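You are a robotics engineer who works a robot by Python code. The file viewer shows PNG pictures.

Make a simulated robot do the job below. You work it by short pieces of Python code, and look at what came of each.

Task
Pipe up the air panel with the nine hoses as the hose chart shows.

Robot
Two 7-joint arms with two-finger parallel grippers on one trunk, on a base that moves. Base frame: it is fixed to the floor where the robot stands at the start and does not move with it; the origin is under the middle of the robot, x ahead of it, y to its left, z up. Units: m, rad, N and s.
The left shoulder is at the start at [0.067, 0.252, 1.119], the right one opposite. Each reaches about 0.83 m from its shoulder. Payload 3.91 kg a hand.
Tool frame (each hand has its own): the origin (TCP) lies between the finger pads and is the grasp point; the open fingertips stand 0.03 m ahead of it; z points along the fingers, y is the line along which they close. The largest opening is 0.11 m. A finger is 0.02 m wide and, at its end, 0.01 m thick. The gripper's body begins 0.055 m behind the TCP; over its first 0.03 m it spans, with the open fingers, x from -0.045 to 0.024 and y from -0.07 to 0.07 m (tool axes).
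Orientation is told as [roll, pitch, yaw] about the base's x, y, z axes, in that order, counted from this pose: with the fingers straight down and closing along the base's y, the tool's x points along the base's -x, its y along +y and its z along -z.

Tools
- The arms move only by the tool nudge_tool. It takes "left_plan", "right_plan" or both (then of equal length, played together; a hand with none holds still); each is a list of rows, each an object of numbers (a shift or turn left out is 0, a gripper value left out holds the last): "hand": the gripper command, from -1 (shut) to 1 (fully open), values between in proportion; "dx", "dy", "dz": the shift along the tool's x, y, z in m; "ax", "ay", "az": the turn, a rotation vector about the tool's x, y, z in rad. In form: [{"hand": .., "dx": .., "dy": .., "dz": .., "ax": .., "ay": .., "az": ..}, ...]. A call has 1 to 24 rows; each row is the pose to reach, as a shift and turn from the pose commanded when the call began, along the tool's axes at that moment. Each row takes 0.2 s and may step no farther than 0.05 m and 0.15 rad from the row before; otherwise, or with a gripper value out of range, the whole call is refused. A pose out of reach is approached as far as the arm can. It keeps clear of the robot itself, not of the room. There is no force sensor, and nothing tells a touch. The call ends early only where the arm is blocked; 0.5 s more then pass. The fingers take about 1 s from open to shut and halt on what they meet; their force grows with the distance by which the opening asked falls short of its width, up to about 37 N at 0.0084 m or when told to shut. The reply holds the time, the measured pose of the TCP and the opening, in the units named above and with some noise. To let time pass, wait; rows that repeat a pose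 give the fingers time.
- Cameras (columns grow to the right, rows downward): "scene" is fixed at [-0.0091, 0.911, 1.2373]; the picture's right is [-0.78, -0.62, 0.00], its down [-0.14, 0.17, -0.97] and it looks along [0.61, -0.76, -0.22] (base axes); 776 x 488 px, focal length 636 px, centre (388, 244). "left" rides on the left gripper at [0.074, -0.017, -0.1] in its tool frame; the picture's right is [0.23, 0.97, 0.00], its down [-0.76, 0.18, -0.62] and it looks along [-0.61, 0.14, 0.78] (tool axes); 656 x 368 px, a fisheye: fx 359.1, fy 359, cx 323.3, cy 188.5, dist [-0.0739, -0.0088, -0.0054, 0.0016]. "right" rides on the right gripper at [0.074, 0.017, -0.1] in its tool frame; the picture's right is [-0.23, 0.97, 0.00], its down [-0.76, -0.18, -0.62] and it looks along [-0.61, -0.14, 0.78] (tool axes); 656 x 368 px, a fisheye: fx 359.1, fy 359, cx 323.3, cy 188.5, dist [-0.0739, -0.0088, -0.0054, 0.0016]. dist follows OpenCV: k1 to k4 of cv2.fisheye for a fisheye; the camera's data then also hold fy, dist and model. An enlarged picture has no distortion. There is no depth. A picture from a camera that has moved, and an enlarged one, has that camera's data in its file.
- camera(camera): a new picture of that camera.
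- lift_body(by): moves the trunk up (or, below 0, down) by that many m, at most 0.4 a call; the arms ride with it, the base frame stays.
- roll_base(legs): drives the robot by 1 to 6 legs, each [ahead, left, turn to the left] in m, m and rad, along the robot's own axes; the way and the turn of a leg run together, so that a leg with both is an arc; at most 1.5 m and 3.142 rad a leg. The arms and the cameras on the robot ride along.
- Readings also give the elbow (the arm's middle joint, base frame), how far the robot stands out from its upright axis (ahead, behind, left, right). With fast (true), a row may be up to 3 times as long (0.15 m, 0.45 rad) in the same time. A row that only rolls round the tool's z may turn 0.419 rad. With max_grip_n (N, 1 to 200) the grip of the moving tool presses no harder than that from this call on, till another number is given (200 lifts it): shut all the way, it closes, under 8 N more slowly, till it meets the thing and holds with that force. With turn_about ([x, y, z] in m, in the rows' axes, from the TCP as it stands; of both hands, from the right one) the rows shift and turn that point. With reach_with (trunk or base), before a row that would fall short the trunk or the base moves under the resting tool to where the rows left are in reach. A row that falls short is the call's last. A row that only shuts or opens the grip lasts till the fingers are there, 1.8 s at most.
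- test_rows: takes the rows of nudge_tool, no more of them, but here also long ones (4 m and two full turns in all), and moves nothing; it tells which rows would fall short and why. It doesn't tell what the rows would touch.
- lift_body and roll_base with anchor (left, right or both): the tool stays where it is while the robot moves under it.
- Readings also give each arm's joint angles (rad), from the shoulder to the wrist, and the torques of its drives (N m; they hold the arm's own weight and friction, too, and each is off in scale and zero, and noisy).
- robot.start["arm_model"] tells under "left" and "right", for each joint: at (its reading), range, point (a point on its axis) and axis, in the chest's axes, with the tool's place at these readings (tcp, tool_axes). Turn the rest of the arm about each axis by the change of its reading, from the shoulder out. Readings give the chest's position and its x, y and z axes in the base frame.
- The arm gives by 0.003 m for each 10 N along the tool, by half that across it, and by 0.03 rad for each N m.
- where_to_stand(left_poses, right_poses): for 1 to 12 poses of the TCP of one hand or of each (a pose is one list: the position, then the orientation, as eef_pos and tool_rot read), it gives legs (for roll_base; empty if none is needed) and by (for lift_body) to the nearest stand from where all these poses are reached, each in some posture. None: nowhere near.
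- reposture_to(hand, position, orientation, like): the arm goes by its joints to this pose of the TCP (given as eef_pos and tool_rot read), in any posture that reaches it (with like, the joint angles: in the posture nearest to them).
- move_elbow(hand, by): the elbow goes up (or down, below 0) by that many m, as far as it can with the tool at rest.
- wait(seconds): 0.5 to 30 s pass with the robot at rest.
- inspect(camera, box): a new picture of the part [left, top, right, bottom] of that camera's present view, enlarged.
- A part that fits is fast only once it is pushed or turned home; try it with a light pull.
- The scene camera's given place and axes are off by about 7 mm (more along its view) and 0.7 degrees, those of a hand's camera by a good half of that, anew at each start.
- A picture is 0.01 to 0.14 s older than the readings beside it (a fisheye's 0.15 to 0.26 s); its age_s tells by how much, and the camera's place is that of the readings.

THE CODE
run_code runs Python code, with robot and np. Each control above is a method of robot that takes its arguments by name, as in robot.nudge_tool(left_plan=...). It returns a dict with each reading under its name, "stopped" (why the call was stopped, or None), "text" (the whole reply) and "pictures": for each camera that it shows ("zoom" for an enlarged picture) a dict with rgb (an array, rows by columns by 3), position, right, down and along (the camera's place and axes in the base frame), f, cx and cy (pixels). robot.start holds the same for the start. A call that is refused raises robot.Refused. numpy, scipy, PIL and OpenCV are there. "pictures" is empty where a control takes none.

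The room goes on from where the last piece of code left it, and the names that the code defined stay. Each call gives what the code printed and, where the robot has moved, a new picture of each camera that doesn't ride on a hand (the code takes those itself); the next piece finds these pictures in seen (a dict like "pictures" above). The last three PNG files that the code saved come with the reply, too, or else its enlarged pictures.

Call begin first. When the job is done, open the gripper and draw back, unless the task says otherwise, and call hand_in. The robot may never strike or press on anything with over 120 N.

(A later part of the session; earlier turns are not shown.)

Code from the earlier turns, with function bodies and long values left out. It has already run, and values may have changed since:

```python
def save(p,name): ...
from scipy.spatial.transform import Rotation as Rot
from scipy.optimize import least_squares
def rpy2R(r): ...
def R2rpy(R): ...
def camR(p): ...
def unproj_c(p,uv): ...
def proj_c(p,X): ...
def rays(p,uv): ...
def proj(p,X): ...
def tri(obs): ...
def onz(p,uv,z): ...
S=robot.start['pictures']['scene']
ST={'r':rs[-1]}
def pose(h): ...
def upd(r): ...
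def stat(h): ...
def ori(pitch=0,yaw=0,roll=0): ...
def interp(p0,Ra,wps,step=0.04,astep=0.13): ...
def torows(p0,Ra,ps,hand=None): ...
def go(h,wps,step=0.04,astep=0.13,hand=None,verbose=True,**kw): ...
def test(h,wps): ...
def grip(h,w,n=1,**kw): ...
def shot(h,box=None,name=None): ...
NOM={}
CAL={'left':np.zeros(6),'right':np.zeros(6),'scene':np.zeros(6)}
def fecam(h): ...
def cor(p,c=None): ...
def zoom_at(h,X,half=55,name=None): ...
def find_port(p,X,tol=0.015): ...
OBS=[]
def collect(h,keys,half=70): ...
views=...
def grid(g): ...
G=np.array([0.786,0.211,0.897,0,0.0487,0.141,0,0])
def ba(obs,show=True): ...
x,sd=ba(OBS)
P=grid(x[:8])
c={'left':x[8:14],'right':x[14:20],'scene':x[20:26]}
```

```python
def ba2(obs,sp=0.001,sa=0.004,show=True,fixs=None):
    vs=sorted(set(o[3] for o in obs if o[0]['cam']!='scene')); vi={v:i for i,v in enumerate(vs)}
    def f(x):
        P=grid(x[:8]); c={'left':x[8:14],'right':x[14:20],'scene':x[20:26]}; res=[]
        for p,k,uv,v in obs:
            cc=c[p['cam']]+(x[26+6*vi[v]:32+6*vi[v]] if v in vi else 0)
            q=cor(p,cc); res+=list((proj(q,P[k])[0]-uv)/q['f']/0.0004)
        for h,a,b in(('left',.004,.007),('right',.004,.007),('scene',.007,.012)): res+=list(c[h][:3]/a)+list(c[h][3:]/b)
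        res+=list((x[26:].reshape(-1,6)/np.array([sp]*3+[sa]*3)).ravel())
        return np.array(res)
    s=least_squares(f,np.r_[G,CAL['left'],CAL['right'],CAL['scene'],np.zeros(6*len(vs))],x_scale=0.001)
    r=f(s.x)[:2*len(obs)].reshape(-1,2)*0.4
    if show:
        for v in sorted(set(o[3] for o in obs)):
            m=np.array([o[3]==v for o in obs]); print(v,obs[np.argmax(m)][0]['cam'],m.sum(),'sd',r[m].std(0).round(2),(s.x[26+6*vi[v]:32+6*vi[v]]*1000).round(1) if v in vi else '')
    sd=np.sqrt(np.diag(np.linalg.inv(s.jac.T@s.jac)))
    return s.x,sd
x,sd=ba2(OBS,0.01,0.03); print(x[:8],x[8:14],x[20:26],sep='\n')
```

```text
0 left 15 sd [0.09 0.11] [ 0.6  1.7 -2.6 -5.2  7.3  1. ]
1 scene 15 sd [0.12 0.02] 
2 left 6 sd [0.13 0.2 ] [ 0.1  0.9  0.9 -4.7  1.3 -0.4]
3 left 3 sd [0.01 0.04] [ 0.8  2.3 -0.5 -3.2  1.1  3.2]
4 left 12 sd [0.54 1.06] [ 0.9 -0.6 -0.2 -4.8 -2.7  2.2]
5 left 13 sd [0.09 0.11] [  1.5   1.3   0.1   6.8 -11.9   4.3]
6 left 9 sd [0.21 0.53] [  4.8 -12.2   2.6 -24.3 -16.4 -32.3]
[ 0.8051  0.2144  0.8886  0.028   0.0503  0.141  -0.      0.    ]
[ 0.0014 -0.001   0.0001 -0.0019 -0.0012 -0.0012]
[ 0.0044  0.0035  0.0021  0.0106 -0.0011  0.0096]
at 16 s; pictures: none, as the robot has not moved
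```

```python
G=x[:8].copy(); PORT=grid(G); CAL['scene']=x[20:26].copy()
OBS=[o for o in OBS if o[0]['cam']=='scene']; OBS=[(a,b,c,0) for a,b,c,d in OBS]
def settle(s=0.5): return upd(robot.wait(seconds=s))
KEYS=['L1','L3','L5','L7','L9','U1','U3','U5','U7','U9']
views=[((0.68,0.3,1.1),ori(-15,0,0)),((0.66,0.33,1.02),ori(-40)),((0.68,0.22,0.98),ori(-45)),((0.62,0.17,1.03),ori(-50,0,0)),((0.62,0.32,1.05),ori(-40,-18)),((0.62,0.15,1.05),ori(-30,25)),((0.6,0.2,1.08),ori(-40,10,25)),((0.6,0.25,1.1),ori(-35,0,-15))]
for v in views:
    tx=test('left',[v])
    if 'every row' not in tx: print(tx); continue
    if not go('left',[v]): break
    settle(0.6); stat('left')
    print(collect('left',KEYS))
    p=OBS[-1][0]; print(p['tR'].T@(p['position']-p['tp']))
x,sd=ba2(OBS,0.003,0.01); print(x[:8],x[8:14],x[20:26],sep='\n')
```

```text
left pos [0.6788 0.3    1.0991] rpy deg [  0.4 -15.2   0.1] w 0.1102 q [ 2.38  0.57 -1.64  1.02 -1.52  1.56 -2.69] elb [0.351 0.405 1.212]
left pos [0.6788 0.3001 1.0994] rpy deg [  0.4 -15.2   0.2] w 0.1102 q [ 2.38  0.57 -1.64  1.02 -1.52  1.56 -2.69] elb [0.351 0.405 1.212]
['L2', 'L3', 'L4', 'L5', 'L8', 'L9', 'U1', 'U3', 'U7', 'U8', 'U9']
[ 0.0711 -0.016  -0.0997]
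left pos [0.6589 0.3306 1.0204] rpy deg [  0.2 -39.9   0.1] w 0.1102 q [ 2.26  0.94 -1.73  1.65 -1.95  1.06 -2.31] elb [0.283 0.505 1.163]
left pos [0.661  0.3301 1.0194] rpy deg [  0.1 -39.6   0. ] w 0.1102 q [ 2.26  0.94 -1.73  1.64 -1.94  1.06 -2.31] elb [0.283 0.505 1.163]
['L1', 'L2', 'L3', 'L4', 'L5', 'L6', 'L7', 'L8', 'L9', 'U9', 'U1', 'U3']
[ 0.0739 -0.0163 -0.0999]
left pos [0.6797 0.2212 0.981 ] rpy deg [ -0.3 -44.9   0.6] w 0.1102 q [ 2.2   0.71 -1.76  1.65 -2.19  1.04 -1.98] elb [0.338 0.446 1.146]
left pos [0.6792 0.2213 0.9809] rpy deg [ -0.4 -44.8   0.3] w 0.1102 q [ 2.2   0.71 -1.76  1.65 -2.19  1.04 -1.98] elb [0.338 0.446 1.146]
['L1', 'L2', 'L3', 'L5', 'L6', 'L7', 'L9']
[ 0.0721 -0.017  -0.101 ]
left pos [0.6209 0.1694 1.0296] rpy deg [  0.3 -50.1  -0.2] w 0.1102 q [ 2.27  0.7  -1.72  1.92 -2.28  1.25 -1.76] elb [0.338 0.444 1.167]
left pos [0.6212 0.1694 1.0294] rpy deg [  0.2 -50.   -0.1] w 0.1102 q [ 2.27  0.7  -1.72  1.92 -2.28  1.24 -1.76] elb [0.337 0.444 1.17 ]
['L1', 'L2', 'L3', 'L4', 'L5', 'L6', 'L7', 'L8', 'L9', 'U4', 'U5', 'U6', 'U7']
[ 0.0731 -0.0176 -0.1007]
left pos [0.6168 0.319  1.0498] rpy deg [  0.1 -40.3 -18.6] w 0.1102 q [ 2.31  1.07 -1.68  1.76 -1.71  1.   -2.7 ] elb [0.247 0.529 1.163]
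left pos [0.6169 0.319  1.0497] rpy deg [  0.1 -40.3 -18.3] w 0.1102 q [ 2.31  1.08 -1.68  1.77 -1.72  1.   -2.7 ] elb [0.246 0.529 1.164]
['L1', 'L2', 'L3', 'L4', 'L5', 'L6', 'L7', 'L8', 'L9', 'U2', 'U3', 'U4', 'U5', 'U6']
[ 0.0725 -0.016  -0.1002]
left pos [0.6205 0.1496 1.0506] rpy deg [  0.1 -30.   25. ] w 0.1102 q [ 2.4   0.44 -1.75  1.56 -1.8   1.52 -1.6 ] elb [0.366 0.368 1.214]
left pos [0.6205 0.1501 1.0504] rpy deg [  0.  -30.1  24.8] w 0.1102 q [ 2.4   0.44 -1.75  1.56 -1.8   1.52 -1.6 ] elb [0.364 0.369 1.213]
['L1', 'L2', 'L3', 'L4', 'L5', 'L6', 'L7', 'L8', 'L9', 'U4', 'U5', 'U6']
[ 0.0735 -0.0166 -0.0999]
left pos [0.6004 0.2003 1.0811] rpy deg [ 24.8 -39.9  10.1] w 0.1102 q [ 2.52  0.44 -1.89  1.68 -1.92  1.73 -1.67] elb [0.353 0.369 1.248]
left pos [0.6004 0.2002 1.0813] rpy deg [ 24.8 -39.8  10.1] w 0.1102 q [ 2.52  0.44 -1.89  1.68 -1.92  1.73 -1.67] elb [0.354 0.365 1.245]
['L1', 'L2', 'L3', 'L4', 'L5', 'L6', 'L7', 'L8', 'L9', 'U1', 'U2', 'U3', 'U4', 'U5', 'U7', 'U8']
[ 0.0731 -0.0182 -0.0992]
left pos [0.5983 0.2489 1.0979] rpy deg [-14.8 -35.    0.3] w 0.1102 q [ 2.41  0.95 -1.65  1.79 -1.61  1.13 -2.33] elb [0.273 0.504 1.196]
left pos [0.5995 0.2497 1.098 ] rpy deg [-14.8 -35.    0.3] w 0.1102 q [ 2.41  0.95 -1.65  1.79 -1.61  1.13 -2.33] elb [0.274 0.504 1.192]
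['L1', 'L2', 'L3', 'L4', 'L5', 'L6', 'L7', 'L8', 'L9', 'U3', 'U4', 'U5', 'U6', 'U7', 'U9']
[ 0.0729 -0.0168 -0.1005]
0 scene 15 sd [0.12 0.02] 
1 left 11 sd [0.25 0.43] [ 0.6 -0.6 -0.8 -3.1  0.5  1.5]
2 left 12 sd [0.12 0.12] [ 0.9  0.2 -0.3 -0.4 -2.7 -1.2]
3 left 7 sd [0.09 0.17] [ 0.1 -0.8  1.1 -1.8  1.6 -0.3]
4 left 13 sd [0.06 0.09] [ 0.4  0.6 -0.8  0.7  1.2  1.5]
5 left 14 sd [0.08 0.08] [ 0.1  0.8  0.  -0.6 -1.6  0.2]
6 left 12 sd [0.09 0.08] [-0.5 -1.   0.3 -3.5 -1.3 -0.6]
7 left 16 sd [0.1  0.13] [ 0.3  0.5 -0.1 -1.  -1.3 -0.5]
8 left 15 sd [0.1  0.12] [-0.1 -0.1  0.3  0.5 -1.1  0.4]
[0.8027 0.2138 0.8888 0.0274 0.0502 0.1406 0.0003 0.    ]
[ 0.0031 -0.0008 -0.0007 -0.0045 -0.0023  0.0005]
[0.0054 0.0019 0.0024 0.0104 0.0003 0.0086]
at 30 s; pictures: scene, 173_zoom.png, 174_zoom.png, 175_zoom.png
```

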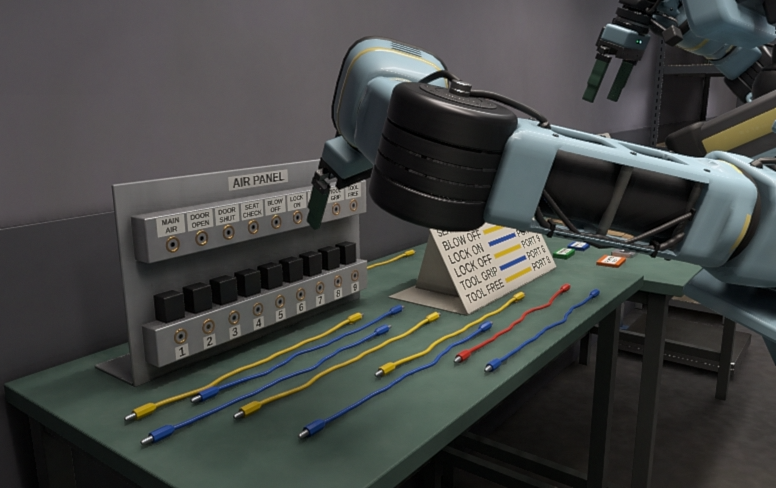

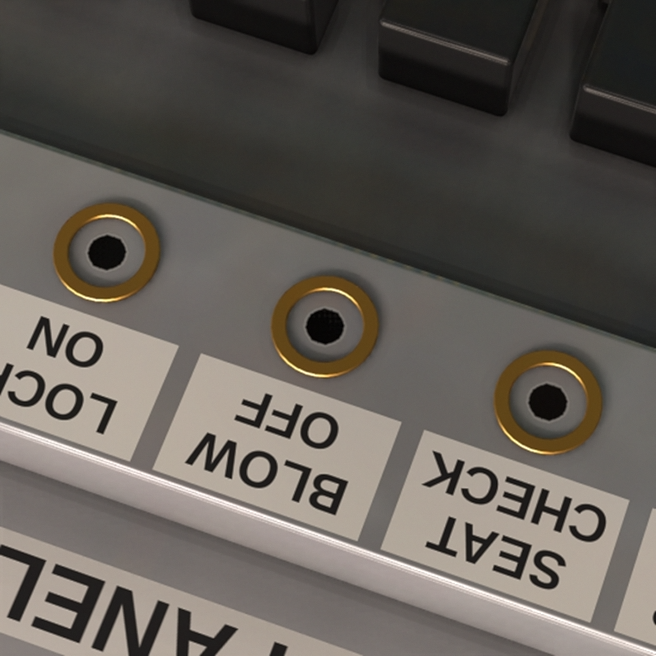

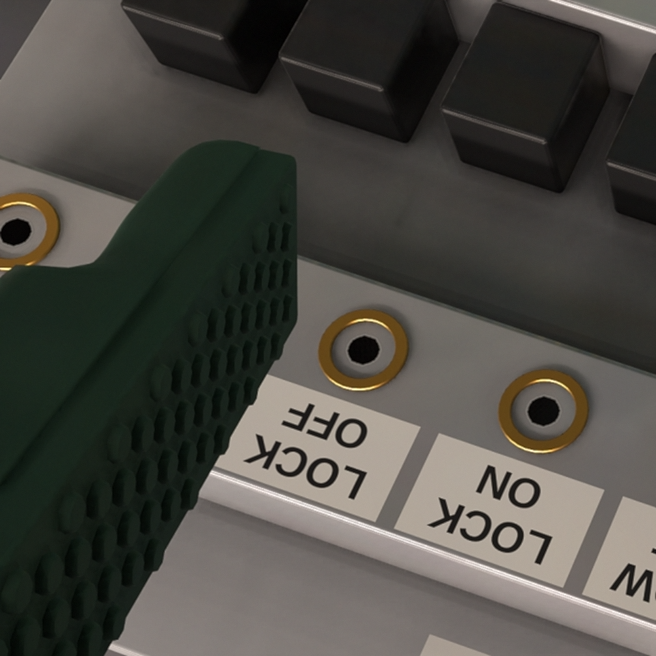

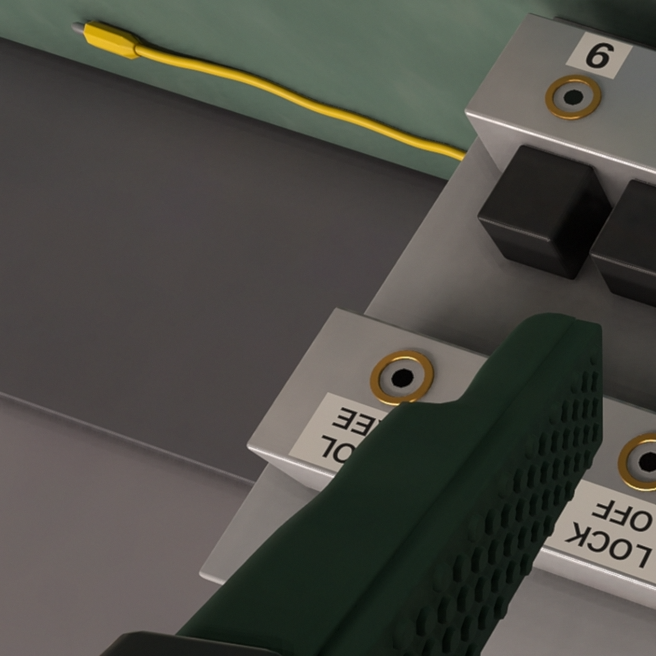

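```python
_grid=grid
def grid(g):
    g=np.array(g); g[4:8]=[0.05,0.14,0,0]; return _grid(g)
def ba2(obs,sp=0.0007,sa=0.002,show=True):
    vs=sorted(set(o[3] for o in obs if o[0]['cam']!='scene')); vi={v:i for i,v in enumerate(vs)}
    def f(x):
        P=grid(x[:8]); c={'left':x[8:14],'right':x[14:20],'scene':x[20:26]}; res=[]
        for p,k,uv,v in obs:
            cc=c[p['cam']]+(x[26+6*vi[v]:32+6*vi[v]] if v in vi else 0)
            q=cor(p,cc); res+=list((proj(q,P[k])[0]-uv)/q['f']/0.0002)
        for h,a,b in(('left',.004,.007),('right',.004,.007),('scene',.007,.012)): res+=list(c[h][:3]/a)+list(c[h][3:]/b)
        res+=list((x[26:].reshape(-1,6)/np.array([sp]*3+[sa]*3)).ravel())+list(x[4:8])
        return np.array(res)
    s=least_squares(f,np.r_[G,CAL['left'],CAL['right'],CAL['scene'],np.zeros(6*len(vs))],x_scale=0.001,loss='soft_l1',f_scale=2)
    r=f(s.x)[:2*len(obs)].reshape(-1,2)*0.2
    if show:
        for v in sorted(set(o[3] for o in obs)):
            m=np.array([o[3]==v for o in obs]); print(v,obs[np.argmax(m)][0]['cam'],m.sum(),'sd',r[m].std(0).round(2),(s.x[26+6*vi[v]:32+6*vi[v]]*1000).round(1) if v in vi else '')
    sd=np.sqrt(np.diag(np.linalg.inv(s.jac.T@s.jac)))
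    return s.x,sd
x,sd=ba2(OBS); print(x[:4],x[8:14],x[20:26],sep='\n'); print(sd[:4],sd[8:14])
G=x[:8].copy(); PORT=grid(G); CAL['left']=x[8:14].copy(); CAL['scene']=x[20:26].copy()
a=np.array([o[0]['tR'].T@(o[0]['position']-o[0]['tp']) for o in OBS if o[0]['cam']=='left']); print(a.mean(0))
v=((0.63,0.40,0.93),ori(-30,90))
print(test('left',[((0.6,0.33,1.05),ori(-30,45)),v]))
```

```text
0 scene 15 sd [0.12 0.01] 
1 left 11 sd [0.23 0.45] [ 0.5 -0.6 -0.4 -1.4  1.   1.4]
2 left 12 sd [0.12 0.12] [ 0.7 -0.1 -0.6  0.5 -2.1 -1.3]
3 left 7 sd [0.09 0.17] [ 0.1 -0.6  0.8 -0.9  0.8 -0.3]
4 left 13 sd [0.07 0.09] [ 0.3  0.9 -0.9  1.4  1.4  1.6]
5 left 14 sd [0.08 0.08] [-0.3  0.3  0.1 -0.2 -0.8  0.5]
6 left 12 sd [0.09 0.08] [-1.1 -0.4  0.5 -1.6 -0.5 -1.2]
7 left 16 sd [0.1  0.13] [ 0.   0.4 -0.1  0.1  0.1 -1.4]
8 left 15 sd [0.11 0.13] [-0.3  0.1  0.6  1.5 -0.5  0.7]
[0.8018 0.2138 0.8887 0.0286]
[ 0.0043 -0.0012  0.0005 -0.0064 -0.0047 -0.0003]
[ 0.0066 -0.0022 -0.0001  0.0106 -0.0009  0.0099]
[0.0009 0.001  0.0012 0.0023] [0.0012 0.001  0.001  0.0016 0.0008 0.0019]
[ 0.0728 -0.0169 -0.1001]
every row is in reach
at 30 s; pictures: scene
```

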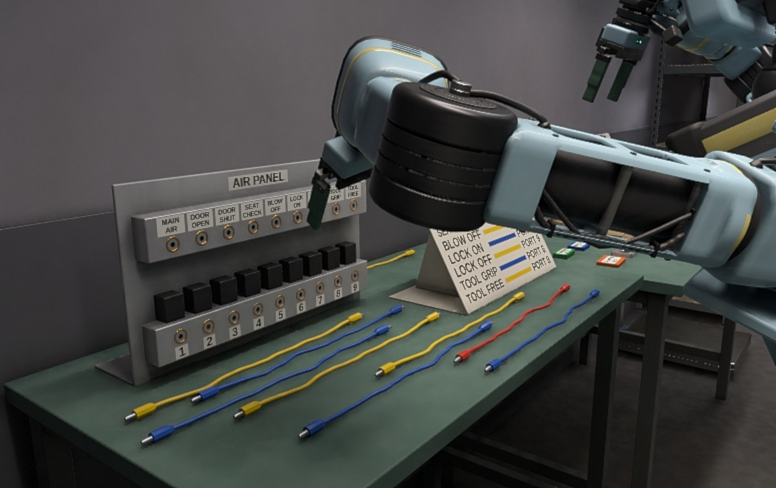

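```python
NOM['left']=(a.mean(0),NOM['left'][1])
go('left',[((0.6,0.33,1.05),ori(-30,45)),v]); settle()
pl=shot('left',name='l.png')
z1=zoom_at('left',np.array([0.645,0.41,0.826]),45,'a.png')
z2=zoom_at('scene',np.array([0.645,0.41,0.826]),40,'b.png')
```

```text
left pos [0.6309 0.4004 0.9308] rpy deg [  0.3 -30.1  90. ] w 0.1102 q [ 2.2   0.63 -1.9   1.17 -1.83  1.65 -1.04] elb [0.35  0.424 1.144]
at 34 s; pictures: scene, l.png, a.png, b.png
```

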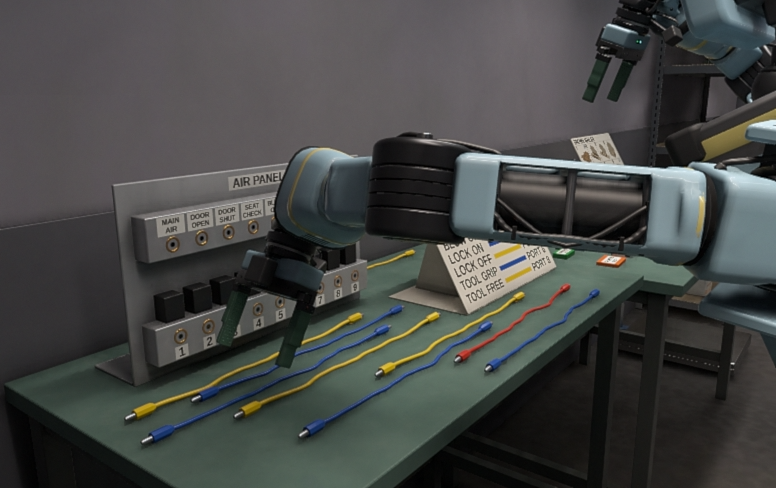

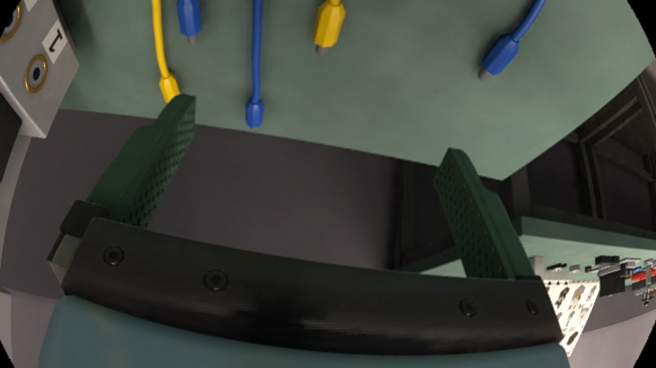

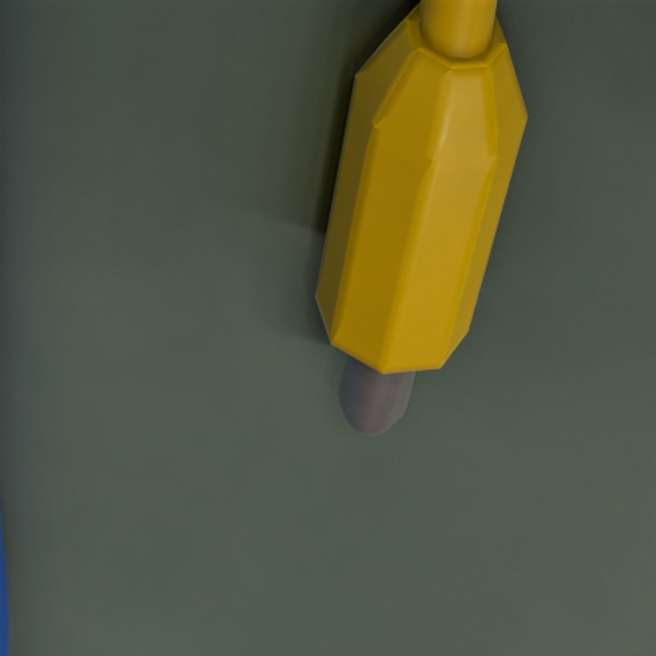

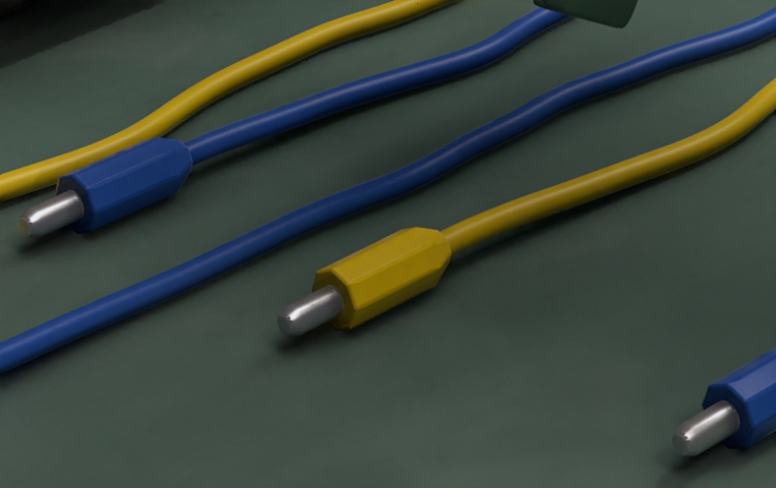

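```python
print(tri([(cor(z1),(372,422)),(cor(z2),(286,324))]),tri([(cor(z1),(458,24)),(cor(z2),(440,243))]))
q=cor(z1); print(q['f'],q['position'])
for k in ['L1','L5','L9','U1','U5','U9']:
    P=PORT[k]+np.array([-0.028,0,0.024])
    print(k,test('left',[((0.65,0.3,1.0),ori(-30,0)),(P,ori(-30,1.6))]))
for k in ['L5','L9','U9']:
    P=PORT[k]+np.array([-0.028,0,0.024])
    print(k,test('right',[((0.6,-0.1,1.15),ori(-30,0)),(P,ori(-30,1.6))]))
go('left',[((0.62,0.44,0.93),ori(-15,20))]); settle()
pl=shot('left',name='l.png')
z3=zoom_at('left',np.array([0.645,0.41,0.826]),60,'a.png')
```

```text
(array([0.6332, 0.4478, 0.8266]), [np.float64(0.00057855986257637), np.float64(0.0005703544460346869)]) (array([0.6353, 0.4031, 0.8265]), [np.float64(0.0001147567246988396), np.float64(5.797734825329772e-05)])
2056.4 [0.6491 0.2839 0.9794]
L1 every row is in reach
L5 every row is in reach
L9 left hand would fall short: row 5 (row 5: the arm is stretched; short by 0.03 m and 0.0 rad; no clear posture reaches the last pose from here; it does with the base 0.1 m ahead and 0.0 to the left; with reach_with the robot looks for a place from which the rows are in reach)
U1 left hand would fall short: row 4 (row 4: joint 7 at its end (1 is at the shoulder); short by 0.009 m and 0.0 rad; another posture of the arm reaches the last pose; with reach_with the robot looks for a place from which the rows are in reach)
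U5 every row is in reach
U9 left hand would fall short: row 5 (row 5: the arm is stretched; short by 0.037 m and 0.0 rad; no clear posture reaches the last pose from here; it does with the base 0.1 m ahead and 0.0 to the left; it does with the tool turned by [-0.314, -0.384, -0.192] rad about the base axes; with reach_with the robot looks for a place from which the rows are in reach)
L5 right hand would fall short: row 3 (row 3: the arm would meet the robot's body; short by 0.198 m and 0.017 rad; no clear posture reaches the last pose from here; it does with the base 0.141 m ahead and 0.141 to the left; with reach_with the robot looks for a place from which the rows are in reach)
L9 right hand would fall short: row 3 (row 3: the arm is stretched; short by 0.046 m and 0.0 rad; no clear posture reaches the last pose from here; it does with the base 0.1 m ahead and 0.0 to the left; with reach_with the robot looks for a place from which the rows are in reach)
U9 right hand would fall short: row 2 (row 2: the arm is stretched; short by 0.048 m and 0.0 rad; no clear posture reaches the last pose from here; it does with the base 0.1 m ahead and 0.0 to the left; with reach_with the robot looks for a place from which the rows are in reach)
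left pos [0.6192 0.4405 0.9309] rpy deg [ -0.5 -15.1  20.1] w 0.1102 q [ 2.19  0.97 -1.8   1.37 -1.65  1.26 -2.38] elb [0.275 0.509 1.146]
at 37 s; pictures: scene, l.png, a.png
```

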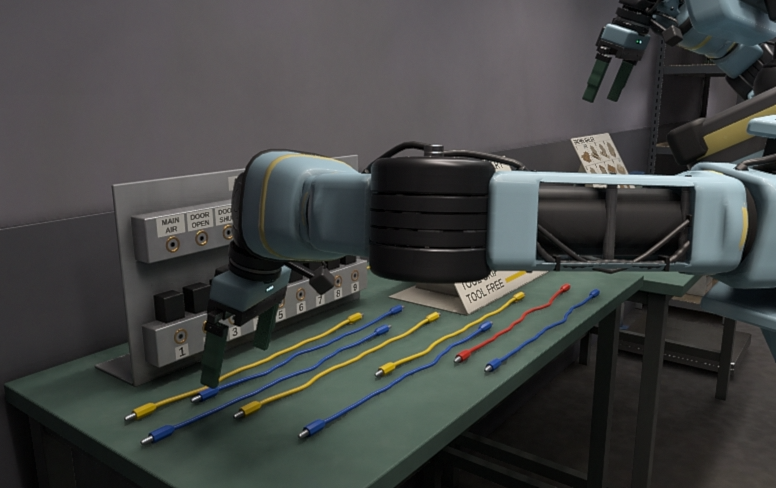

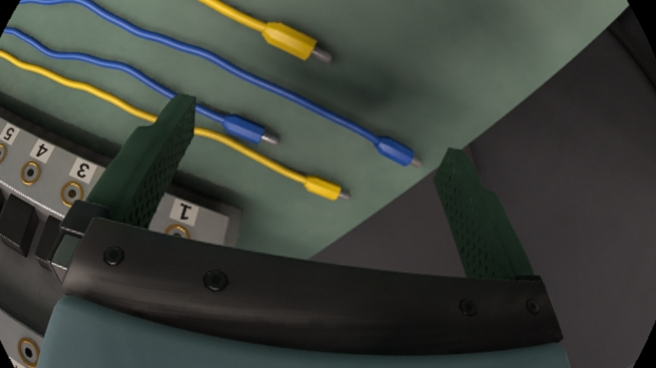

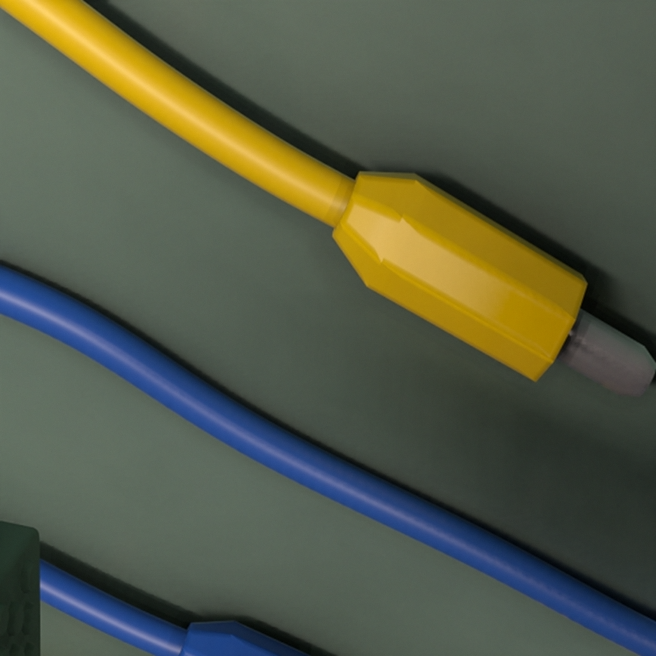

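```python
q=cor(z3)
pts=onz(q,[(415,175),(368,288),(588,278),(538,381),(358,172),(333,236),(583,310),(563,360),(654,378),(345,200)],0.8265)
for i,j in [(0,1),(2,3),(0,2),(1,3),(4,5),(6,7),(8,9)]: print(i,j,np.linalg.norm(pts[i]-pts[j]))
ax=(pts[8]-pts[9])/np.linalg.norm(pts[8]-pts[9]); print((pts-pts[9])@ax)
go('left',[((0.58,0.35,1.15),ori(-30,20))])
v=((0.33,-0.3,1.15),ori(25,0))
print(test('right',[v]))
v2=((0.36,-0.45,1.05),ori(10,90))
print(test('right',[v2]))
v3=((0.36,-0.35,1.05),ori(10,-90))
print(test('right',[v3]))
```

```text
0 1 0.016512813353463465
2 3 0.0163524521243708
0 2 0.024049972178073496
1 3 0.02473329975052306
4 5 0.009107559448787585
6 7 0.007719581569320797
8 9 0.0445037400511021
[0.006  0.0069 0.0301 0.0317 0.     0.0005 0.0317 0.033  0.0445 0.    ]
left pos [0.5809 0.349  1.1492] rpy deg [ -0.1 -30.1  20.1] w 0.1102 q [ 2.57  0.94 -1.67  1.68 -1.7   1.59 -2.08] elb [0.264 0.5   1.226]
every row is in reach
right hand would fall short: row 2, 3 (row 2: joint 6, 7 at its end (1 is at the shoulder); short by 0.056 m and 0.349 rad; another posture of the arm reaches the last pose; with reach_with the robot looks for a place from which the rows are in reach)
every row is in reach
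at 39 s; pictures: scene
```

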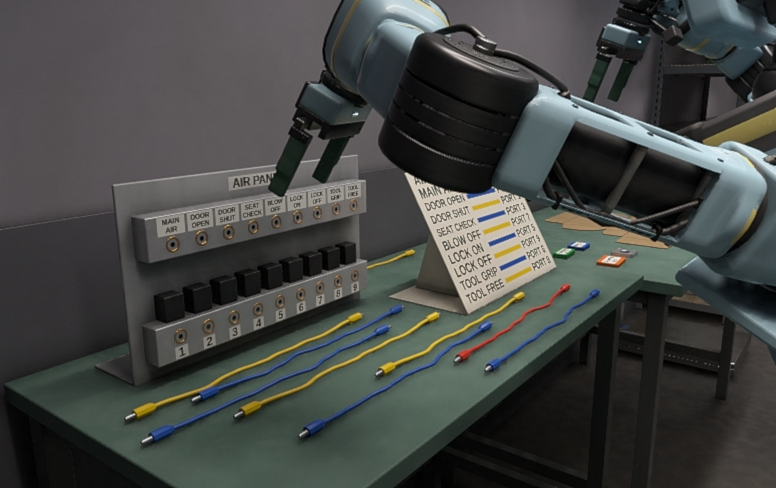

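```python
go('right',[v]); settle()
pr=shot('right',name='r.png'); print(ST['r']['stands out'])
```

```text
right pos [ 0.3306 -0.2985  1.1506] rpy deg [ 0.2 24.8  0. ] w 0.1102 q [ 2.77  1.04 -1.81  1.98 -0.7   2.01 -2.06] elb [ 0.217 -0.525  1.244]
[0.625, 0.296, 0.573, 0.597]
at 42 s; pictures: scene, r.png
```

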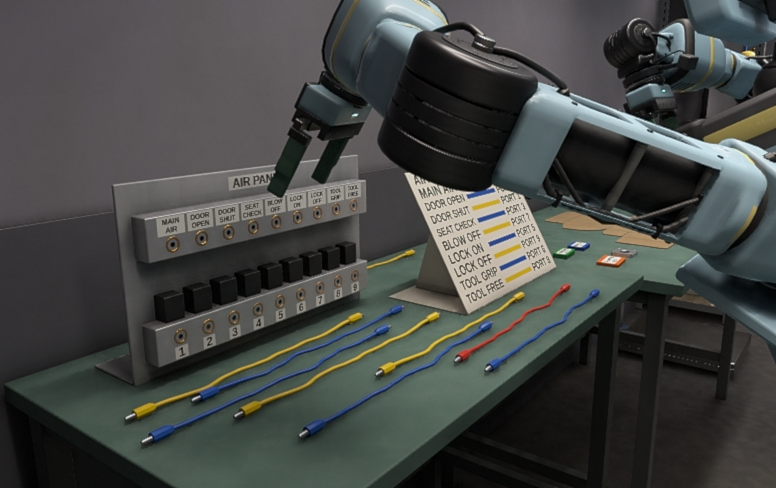

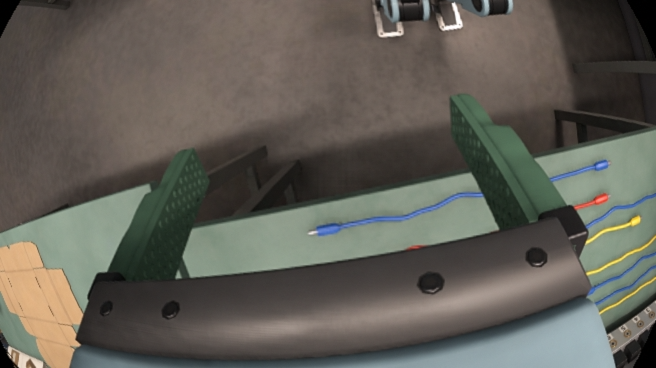

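```python
print(onz(pr,[(390,37),(450,29)],0.02)); print(onz(pr,[(407,20),(490,13)],0.45))
print(onz(pr,[(265,147),(299,160),(557,111)],0.0))
def P6(p,R): return [float(a) for a in list(p)+list(R2rpy(R))]
ps=[P6(PORT[k]+np.array([-0.028,0,0.024]),ori(-30,1.6)) for k in ['L1','L9','U1','U9']]
print(robot.where_to_stand(left_poses=ps)['text'])
print(onz(cor(dict(S,cam='scene')),[(408,254),(368,266)],0.8265))
print(robot.where_to_stand(right_poses=[P6((0.97,-0.2,0.85),ori(0,-90,0))])['text'])
print(robot.where_to_stand(right_poses=[P6((0.97,-0.2,0.85),ori(-30,0,0))])['text'])
for h,name in (('scene','a.png'),):
    z=shot('scene',[355,225,445,282],name)
```

```text
[[ 0.1061 -0.1185  0.02  ]
 [ 0.1034  0.1091  0.02  ]]
[[ 0.1393 -0.1243  0.45  ]
 [ 0.1382  0.0964  0.45  ]]
[[ 0.4078 -0.6429  0.    ]
 [ 0.4805 -0.5288  0.    ]
 [ 0.4589  0.5356  0.    ]]
legs: [[0.15, -0.075, 0.0]]
by: 0.0
[[ 0.9772 -0.3827  0.8265]
 [ 0.9828 -0.228   0.8265]]
legs: [[0.3, 0.0, 0.0], [0.0, 0.0, 0.524]]
by: 0.0
legs: [[0.3, 0.0, 0.0]]
by: -0.1
at 42 s; pictures: scene, a.png
```

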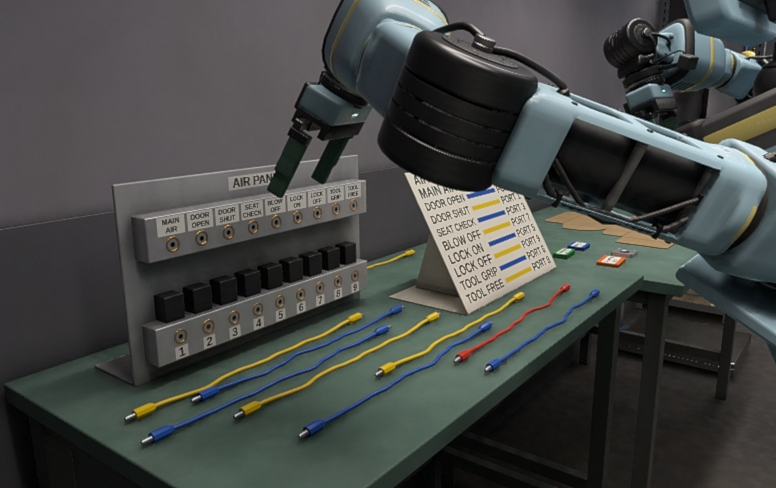

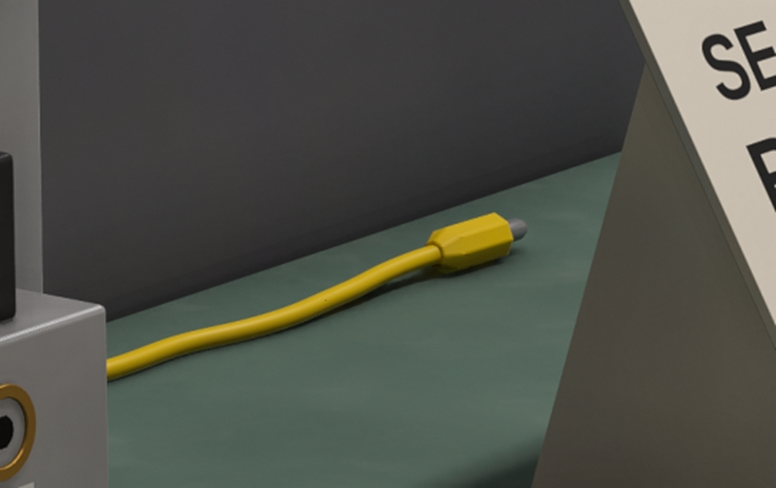

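```python
go('left',[((0.45,0.38,1.2),ori(-20,30))])
go('right',[((0.42,-0.25,1.28),ori(0,0))])
r=upd(robot.roll_base(legs=[[0.15,-0.06,0]])); print(r['text'])
for v in [((0.78,-0.25,1.3),ori(10,0)),((0.78,-0.25,1.3),ori(0,0)),((0.78,-0.25,1.3),ori(0,-45))]: print(test('right',[v]))
```

```text
left pos [0.4514 0.3793 1.2011] rpy deg [  0.  -20.1  30. ] w 0.1102 q [ 2.73  1.12 -1.58  1.88 -1.45  1.94 -1.89] elb [0.201 0.538 1.231]
right pos [ 0.422  -0.2491  1.2799] rpy deg [-0.1  0.1  0.3] w 0.1102 q [ 2.92  0.74 -1.71  1.57 -0.9   2.   -2.21] elb [ 0.244 -0.454  1.325]
clock: 46.7
left_eef_pos: [0.5989, 0.3202, 1.2011]
left_tool_rot: [0.001, -0.347, 0.524]
left_gripper_width: 0.1102
left_joint angles: [2.735, 1.115, -1.599, 1.876, -1.445, 1.936, -1.892]
left_joint torques: [8.1, -6.59, 9.55, -4.94, -0.3, 0.04, 0.04]
left_elbow: [0.3492, 0.4799, 1.233]
right_eef_pos: [0.5692, -0.3099, 1.2796]
right_tool_rot: [-0.002, 0.0, 0.005]
right_gripper_width: 0.1102
right_joint angles: [2.92, 0.74, -1.71, 1.576, -0.901, 2.002, -2.206]
right_joint torques: [13.12, -2.3, 5.71, -5.96, 0.05, 0.19, -0.13]
right_elbow: [0.3905, -0.5156, 1.3241]
trunk travel left (down, up): [-0.39, 0.125]
robot x, y, heading: [0.1502, -0.062, -0.001]
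stands out: [0.5, 0.295, 0.606, 0.527]
chest position: [0.1981, -0.0595, 1.135]
chest axes: [[0.8851, -0.0001, -0.4654], [0.0, 1.0, -0.0001], [0.4654, 0.0001, 0.8851]]
right hand would fall short: row 1 (row 1: joint 3, 6 at its end (1 is at the shoulder); short by 0.073 m and 0.052 rad; no clear posture reaches the last pose from here; it does with the base 0.3 m ahead and 0.0 to the left; with reach_with the robot looks for a place from which the rows are in reach)
right hand would fall short: row 1 (row 1: joint 6 at its end (1 is at the shoulder); short by 0.041 m and 0.0 rad; no clear posture reaches the last pose from here; it does with the base 0.1 m ahead and 0.0 to the left; it does with the tool turned by [0.0, -0.524, 0.0] rad about the base axes; with reach_with the robot looks for a place from which the rows are in reach)
right hand would fall short: row 2 (row 2: joint 3, 6 at its end (1 is at the shoulder); short by 0.038 m and 0.14 rad; no clear posture reaches the last pose from here; it does with the base 0.1 m ahead and 0.0 to the left; it does with the tool turned by [0.0, -0.524, 0.0] rad about the base axes; with reach_with the robot looks for a place from which the rows are in reach)
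at 47 s; pictures: scene
```

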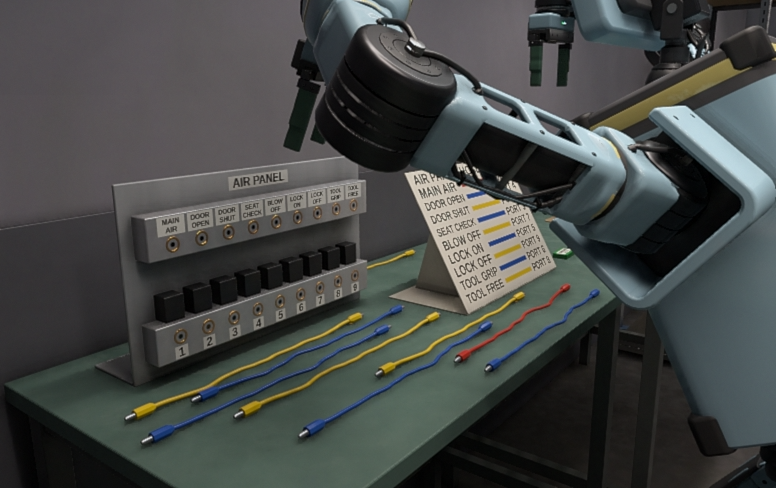

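```python
vA=((0.76,-0.30,1.22),ori(-5,0)); vB=((0.74,-0.12,1.24),ori(-5,-30))
print(test('right',[vA])); 
if go('right',[vA]):
    settle(); pA=shot('right',name='a.png')
    print(test('right',[vB]))
    if 'every' in test('right',[vB]):
        go('right',[vB]); settle(); pB=shot('right',name='b.png')
```

```text
every row is in reach
right pos [ 0.7601 -0.3008  1.2188] rpy deg [-0.3 -4.9  0.1] w 0.1102 q [ 2.63  0.42 -1.76  0.92 -1.22  1.85 -2.63] elb [ 0.485 -0.418  1.295]
every row is in reach
right pos [ 0.7395 -0.1183  1.2412] rpy deg [  0.5  -4.8 -30.5] w 0.1102 q [ 2.66 -0.03 -1.78  0.63 -1.11  1.89 -1.94] elb [ 0.49  -0.271  1.31 ]
at 51 s; pictures: scene, a.png, b.png
```

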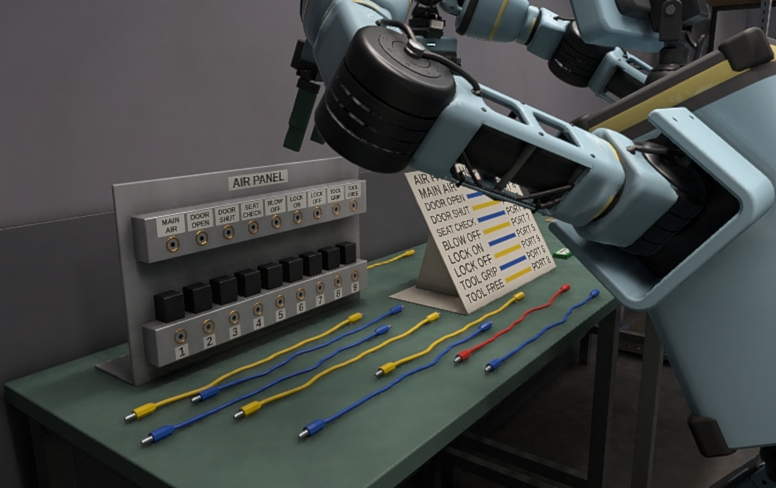

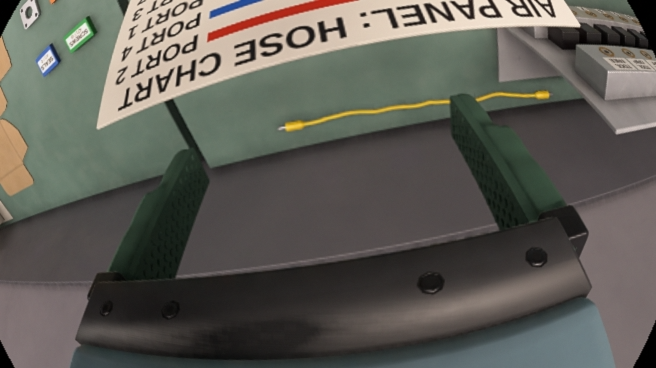

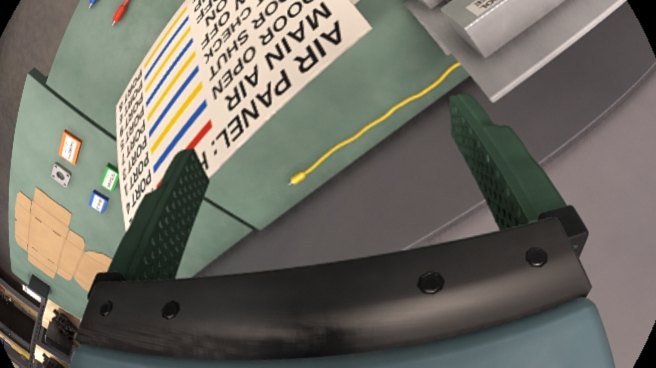

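```python
Sc=cor(dict(S,cam='scene'))
print('chart TL',tri([(pA,(579,26)),(pB,(371,27)),(Sc,(404,173))]))
print('chart TR',tri([(pA,(97,128)),(Sc,(504,154))]))
print('panel TR',tri([(pA,(616,133)),(pB,(492,101)),(Sc,(358,155))]))
print('plug',tri([(pA,(294,126)),(pB,(298,178)),(Sc,(409,253))]))
print('table rear corner',tri([(pA,(210,167)),(pB,(259,230))]))
print(onz(pA,[(294,126),(330,118),(370,111),(410,107),(445,102),(500,95),(541,95)],0.823))
print('rear edge',onz(pA,[(210,167),(400,128),(560,102)],0.819))
print('base plate',onz(pA,[(499,82),(499,30)],0.821))
# dado line on wall: find wall x such that the line height agrees
for wx in (1.03,1.06,1.1,1.15,1.2,1.3):
    out=[]
    for p,uv in((pA,(350,259)),(pA,(600,195)),(pB,(570,140)),(pB,(430,240)),(Sc,(60,220))):
        d=rays(p,uv)[0]; out.append((p['position']+d*(wx-p['position'][0])/d[0])[2])
    print(wx,np.array(out))
print('chart FL',onz(Sc,[(468,314),(555,267),(390,296)],0.82))
```

```text
chart TL (array([ 0.7609, -0.0853,  1.0853]), [np.float64(0.0013754492880962647), np.float64(0.001571955227479637), np.float64(0.0009251262426678494)])
chart TR (array([ 0.7681, -0.5008,  1.09  ]), [np.float64(0.0008372435098238723), np.float64(0.0008227575903914188)])
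panel TR (array([ 0.8497, -0.0463,  1.1208]), [np.float64(0.0029462992101300005), np.float64(0.0004696853973517986), np.float64(0.0032206934170875166)])
plug (array([ 0.9812, -0.3941,  0.8271]), [np.float64(0.0015281610927395952), np.float64(0.002640318215718434), np.float64(0.0012586644902864556)])
table rear corner (array([ 1.0242, -0.565 ,  0.8304]), [np.float64(0.0005234423253900294), np.float64(0.000524623668925428)])
[[ 0.9846 -0.3937  0.823 ]
 [ 0.9835 -0.3332  0.823 ]
 [ 0.9846 -0.2677  0.823 ]
 [ 0.9899 -0.2017  0.823 ]
 [ 0.9907 -0.1409  0.823 ]
 [ 0.9912 -0.0359  0.823 ]
 [ 1.0005  0.0567  0.823 ]]
rear edge [[ 1.0329 -0.5716  0.819 ]
 [ 1.031  -0.2221  0.819 ]
 [ 1.0234  0.112   0.819 ]]
base plate [[ 0.9661 -0.0379  0.821 ]
 [ 0.8694 -0.0372  0.821 ]]
1.03 [1.0653 1.0522 1.05   1.0628 1.045 ]
1.06 [1.0442 1.0299 1.0258 1.0397 1.0395]
1.1 [1.0159 1.0002 0.9936 1.0089 1.032 ]
1.15 [0.9806 0.9631 0.9532 0.9704 1.0227]
1.2 [0.9454 0.9259 0.9129 0.9319 1.0134]
1.3 [0.8748 0.8516 0.8322 0.8549 0.9948]
chart FL [[ 0.6138 -0.0961  0.82  ]
 [ 0.6273 -0.5181  0.82  ]
 [ 0.8042 -0.0916  0.82  ]]
at 51 s; pictures: none, as the robot has not moved
```

```python
AM=robot.start['arm_model']
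def fk(h,q,cp=None,cR=None):
    m=AM[h]; r=ST['r']
    if cp is None: cp=np.array(r['chest position']); cR=np.array(r['chest axes']).T
    R=np.eye(3); t=np.zeros(3); pts=[]
    for i in range(7):
        a=np.array(m['axis'][i]); a=a/np.linalg.norm(a); p=np.array(m['point'][i])
        pts.append(R@p+t)
        Ri=Rot.from_rotvec(a*(q[i]-m['at'][i])).as_matrix()
        t=t+R@(p-Ri@p); R=R@Ri
    tcp=R@np.array(m['tcp'])+t; Rt=R@np.array(m['tool_axes']).T
    return cp+cR@tcp,cR@Rt,cp+np.array(pts)@cR.T
for h in ('left','right'):
    p,R,pts=fk(h,ST['r'][h+'_joint angles']); print(p,pose(h)[0],np.degrees(R2rpy(R)),np.degrees(ST['r'][h+'_tool_rot']),pts[3],ST['r'][h+'_elbow'])
go('right',[((0.6,-0.4,1.25),ori(-5,-30))])
for v in [((0.40,-0.62,1.0),ori(30,0)),((0.45,-0.55,1.05),ori(20,-180)),((0.45,-0.55,1.05),ori(10,-200))]: print(test('right',[((0.5,-0.55,1.2),ori(0,-90)),v]))
```

```text
[0.6016 0.3191 1.2021] [0.6004 0.32   1.2007] [  0.0771 -19.8861  30.0134] [  0.0573 -19.8816  30.023 ] [0.3519 0.4763 1.2333] [0.351, 0.4769, 1.234]
[ 0.74   -0.1207  1.2413] [ 0.7396 -0.1187  1.2411] [  0.3069  -4.819  -30.1086] [  0.4011  -4.7555 -30.023 ] [ 0.4929 -0.2752  1.3085] [0.491, -0.2741, 1.308]
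right pos [ 0.6003 -0.402   1.2513] rpy deg [  0.1  -4.9 -30. ] w 0.1102 q [ 2.92  0.91 -1.79  1.58 -1.11  1.99 -1.92] elb [ 0.367 -0.558  1.293]
right hand would fall short: row 1, 2, 3, 4, 5 (row 1: joint 1, 6 at its end (1 is at the shoulder); short by 0.056 m and 0.314 rad; another posture of the arm reaches the last pose; with reach_with the robot looks for a place from which the rows are in reach)
right hand would fall short: row 1, 2, 3, 4 (row 1: joint 1, 6 at its end (1 is at the shoulder); short by 0.056 m and 0.314 rad; another posture of the arm reaches the last pose; with reach_with the robot looks for a place from which the rows are in reach)
right hand would fall short: row 1, 2, 3, 4, 5 (row 1: joint 1, 6 at its end (1 is at the shoulder); short by 0.056 m and 0.314 rad; another posture of the arm reaches the last pose; with reach_with the robot looks for a place from which the rows are in reach)
at 54 s; pictures: scene
```

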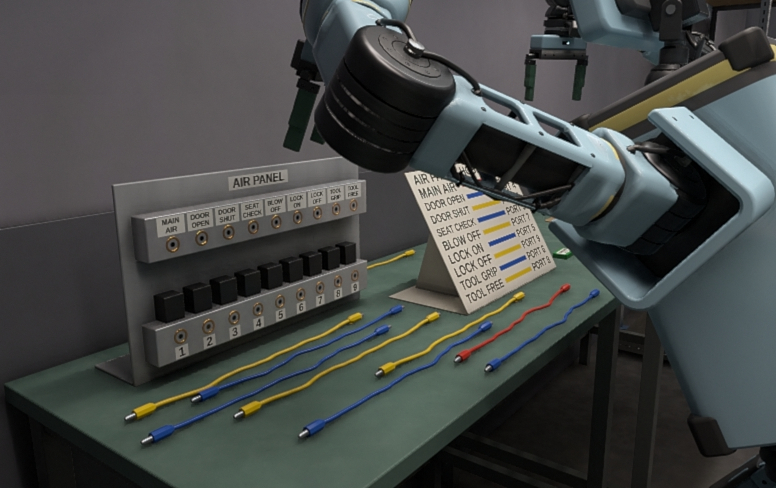

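```python
w=[((0.55,0.42,1.1),ori(-10,110)),((0.5,0.45,1.0),ori(-5,190)),((0.46,0.45,0.98),ori(-5,235))]
tx=test('left',w); print(tx)
if 'every' in tx:
    go('left',w); settle(); pl=shot('left',name='l.png')
```

```text
left hand would fall short: row 6, 7 (row 6: joint 7 at its end (1 is at the shoulder); short by 0.009 m and 2.391 rad; another posture of the arm reaches the last pose; with reach_with the robot looks for a place from which the rows are in reach)
at 54 s; pictures: scene
```

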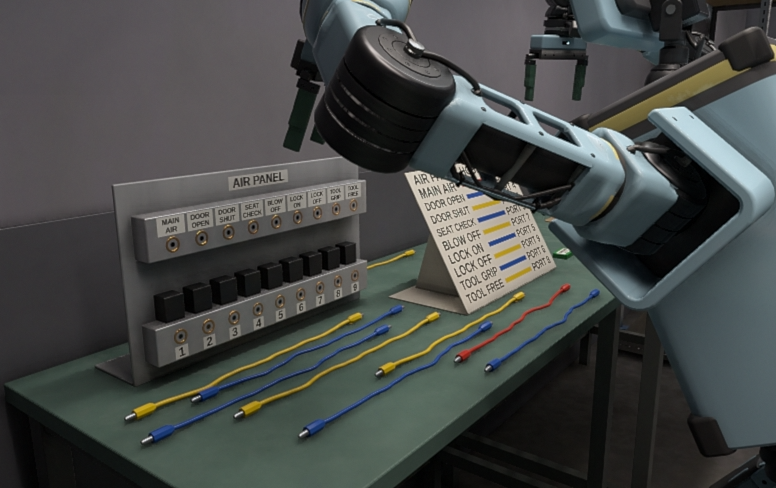

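```python
def torows(p0,Ra,ps,hand=None):
    rows=[]; prev=np.zeros(3)
    for p,R in ps:
        d=Ra.T@(p-p0); a=Rot.from_matrix(Ra.T@R).as_rotvec(); n=np.linalg.norm(a)
        if n>1e-6:
            b=a*(n-2*np.pi)/n
            if np.linalg.norm(b-prev)<np.linalg.norm(a-prev): a=b
        prev=a
        row=dict(dx=float(d[0]),dy=float(d[1]),dz=float(d[2]),ax=float(a[0]),ay=float(a[1]),az=float(a[2]))
        if hand is not None: row['hand']=float(hand)
        rows.append(row)
    return rows
tx=test('left',w); print(tx)
if 'every' in tx:
    go('left',w); settle(); pl=shot('left',name='l.png')
```

```text
every row is in reach
left pos [0.4611 0.4505 0.9806] rpy deg [   0.1   -4.9 -125. ] w 0.1102 q [ 2.45  1.8  -1.75  2.09 -1.46  1.81  1.28] elb [0.171 0.523 1.105]
at 61 s; pictures: scene, l.png
```

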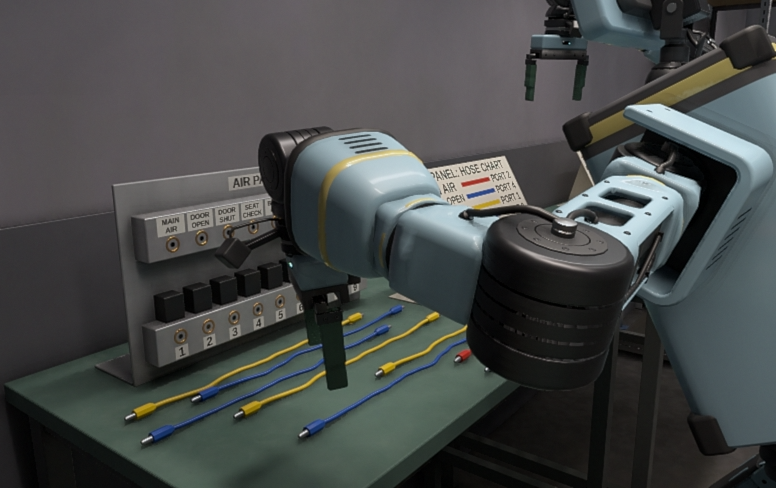

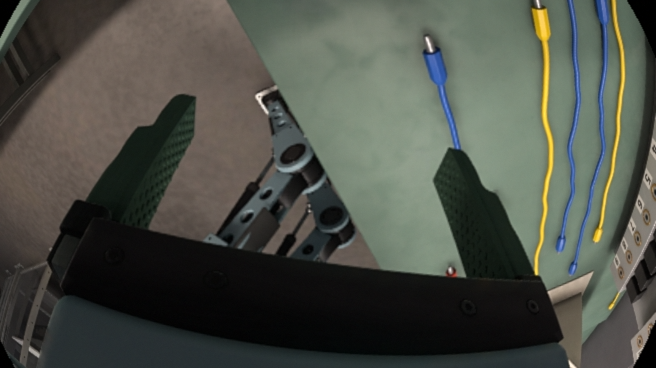

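```python
def ony(p,uv,y):
    d=rays(p,uv); return p['position']+d*((y-p['position'][1])/d[:,1])[:,None]
print(ony(cor(pl),[(295,153),(310,148)],0.07),ony(cor(pl),[(333,217),(354,232)],-0.17))
w=[((0.40,0.45,0.98),ori(-35,245))]
tx=test('left',w); print(tx)
if 'every' in tx:
    go('left',w); settle(); pl2=shot('left',name='l.png')
```

```text
[[0.2283 0.07   0.3967]
 [0.2674 0.07   0.3959]] [[ 0.2341 -0.17    0.4029]
 [ 0.2927 -0.17    0.475 ]]
every row is in reach
left pos [0.3994 0.4505 0.9802] rpy deg [   0.   -35.1 -114.6] w 0.1102 q [ 2.22  1.9  -1.67  1.88 -1.02  1.88  1.24] elb [0.139 0.516 1.112]
at 64 s; pictures: scene, l.png
```

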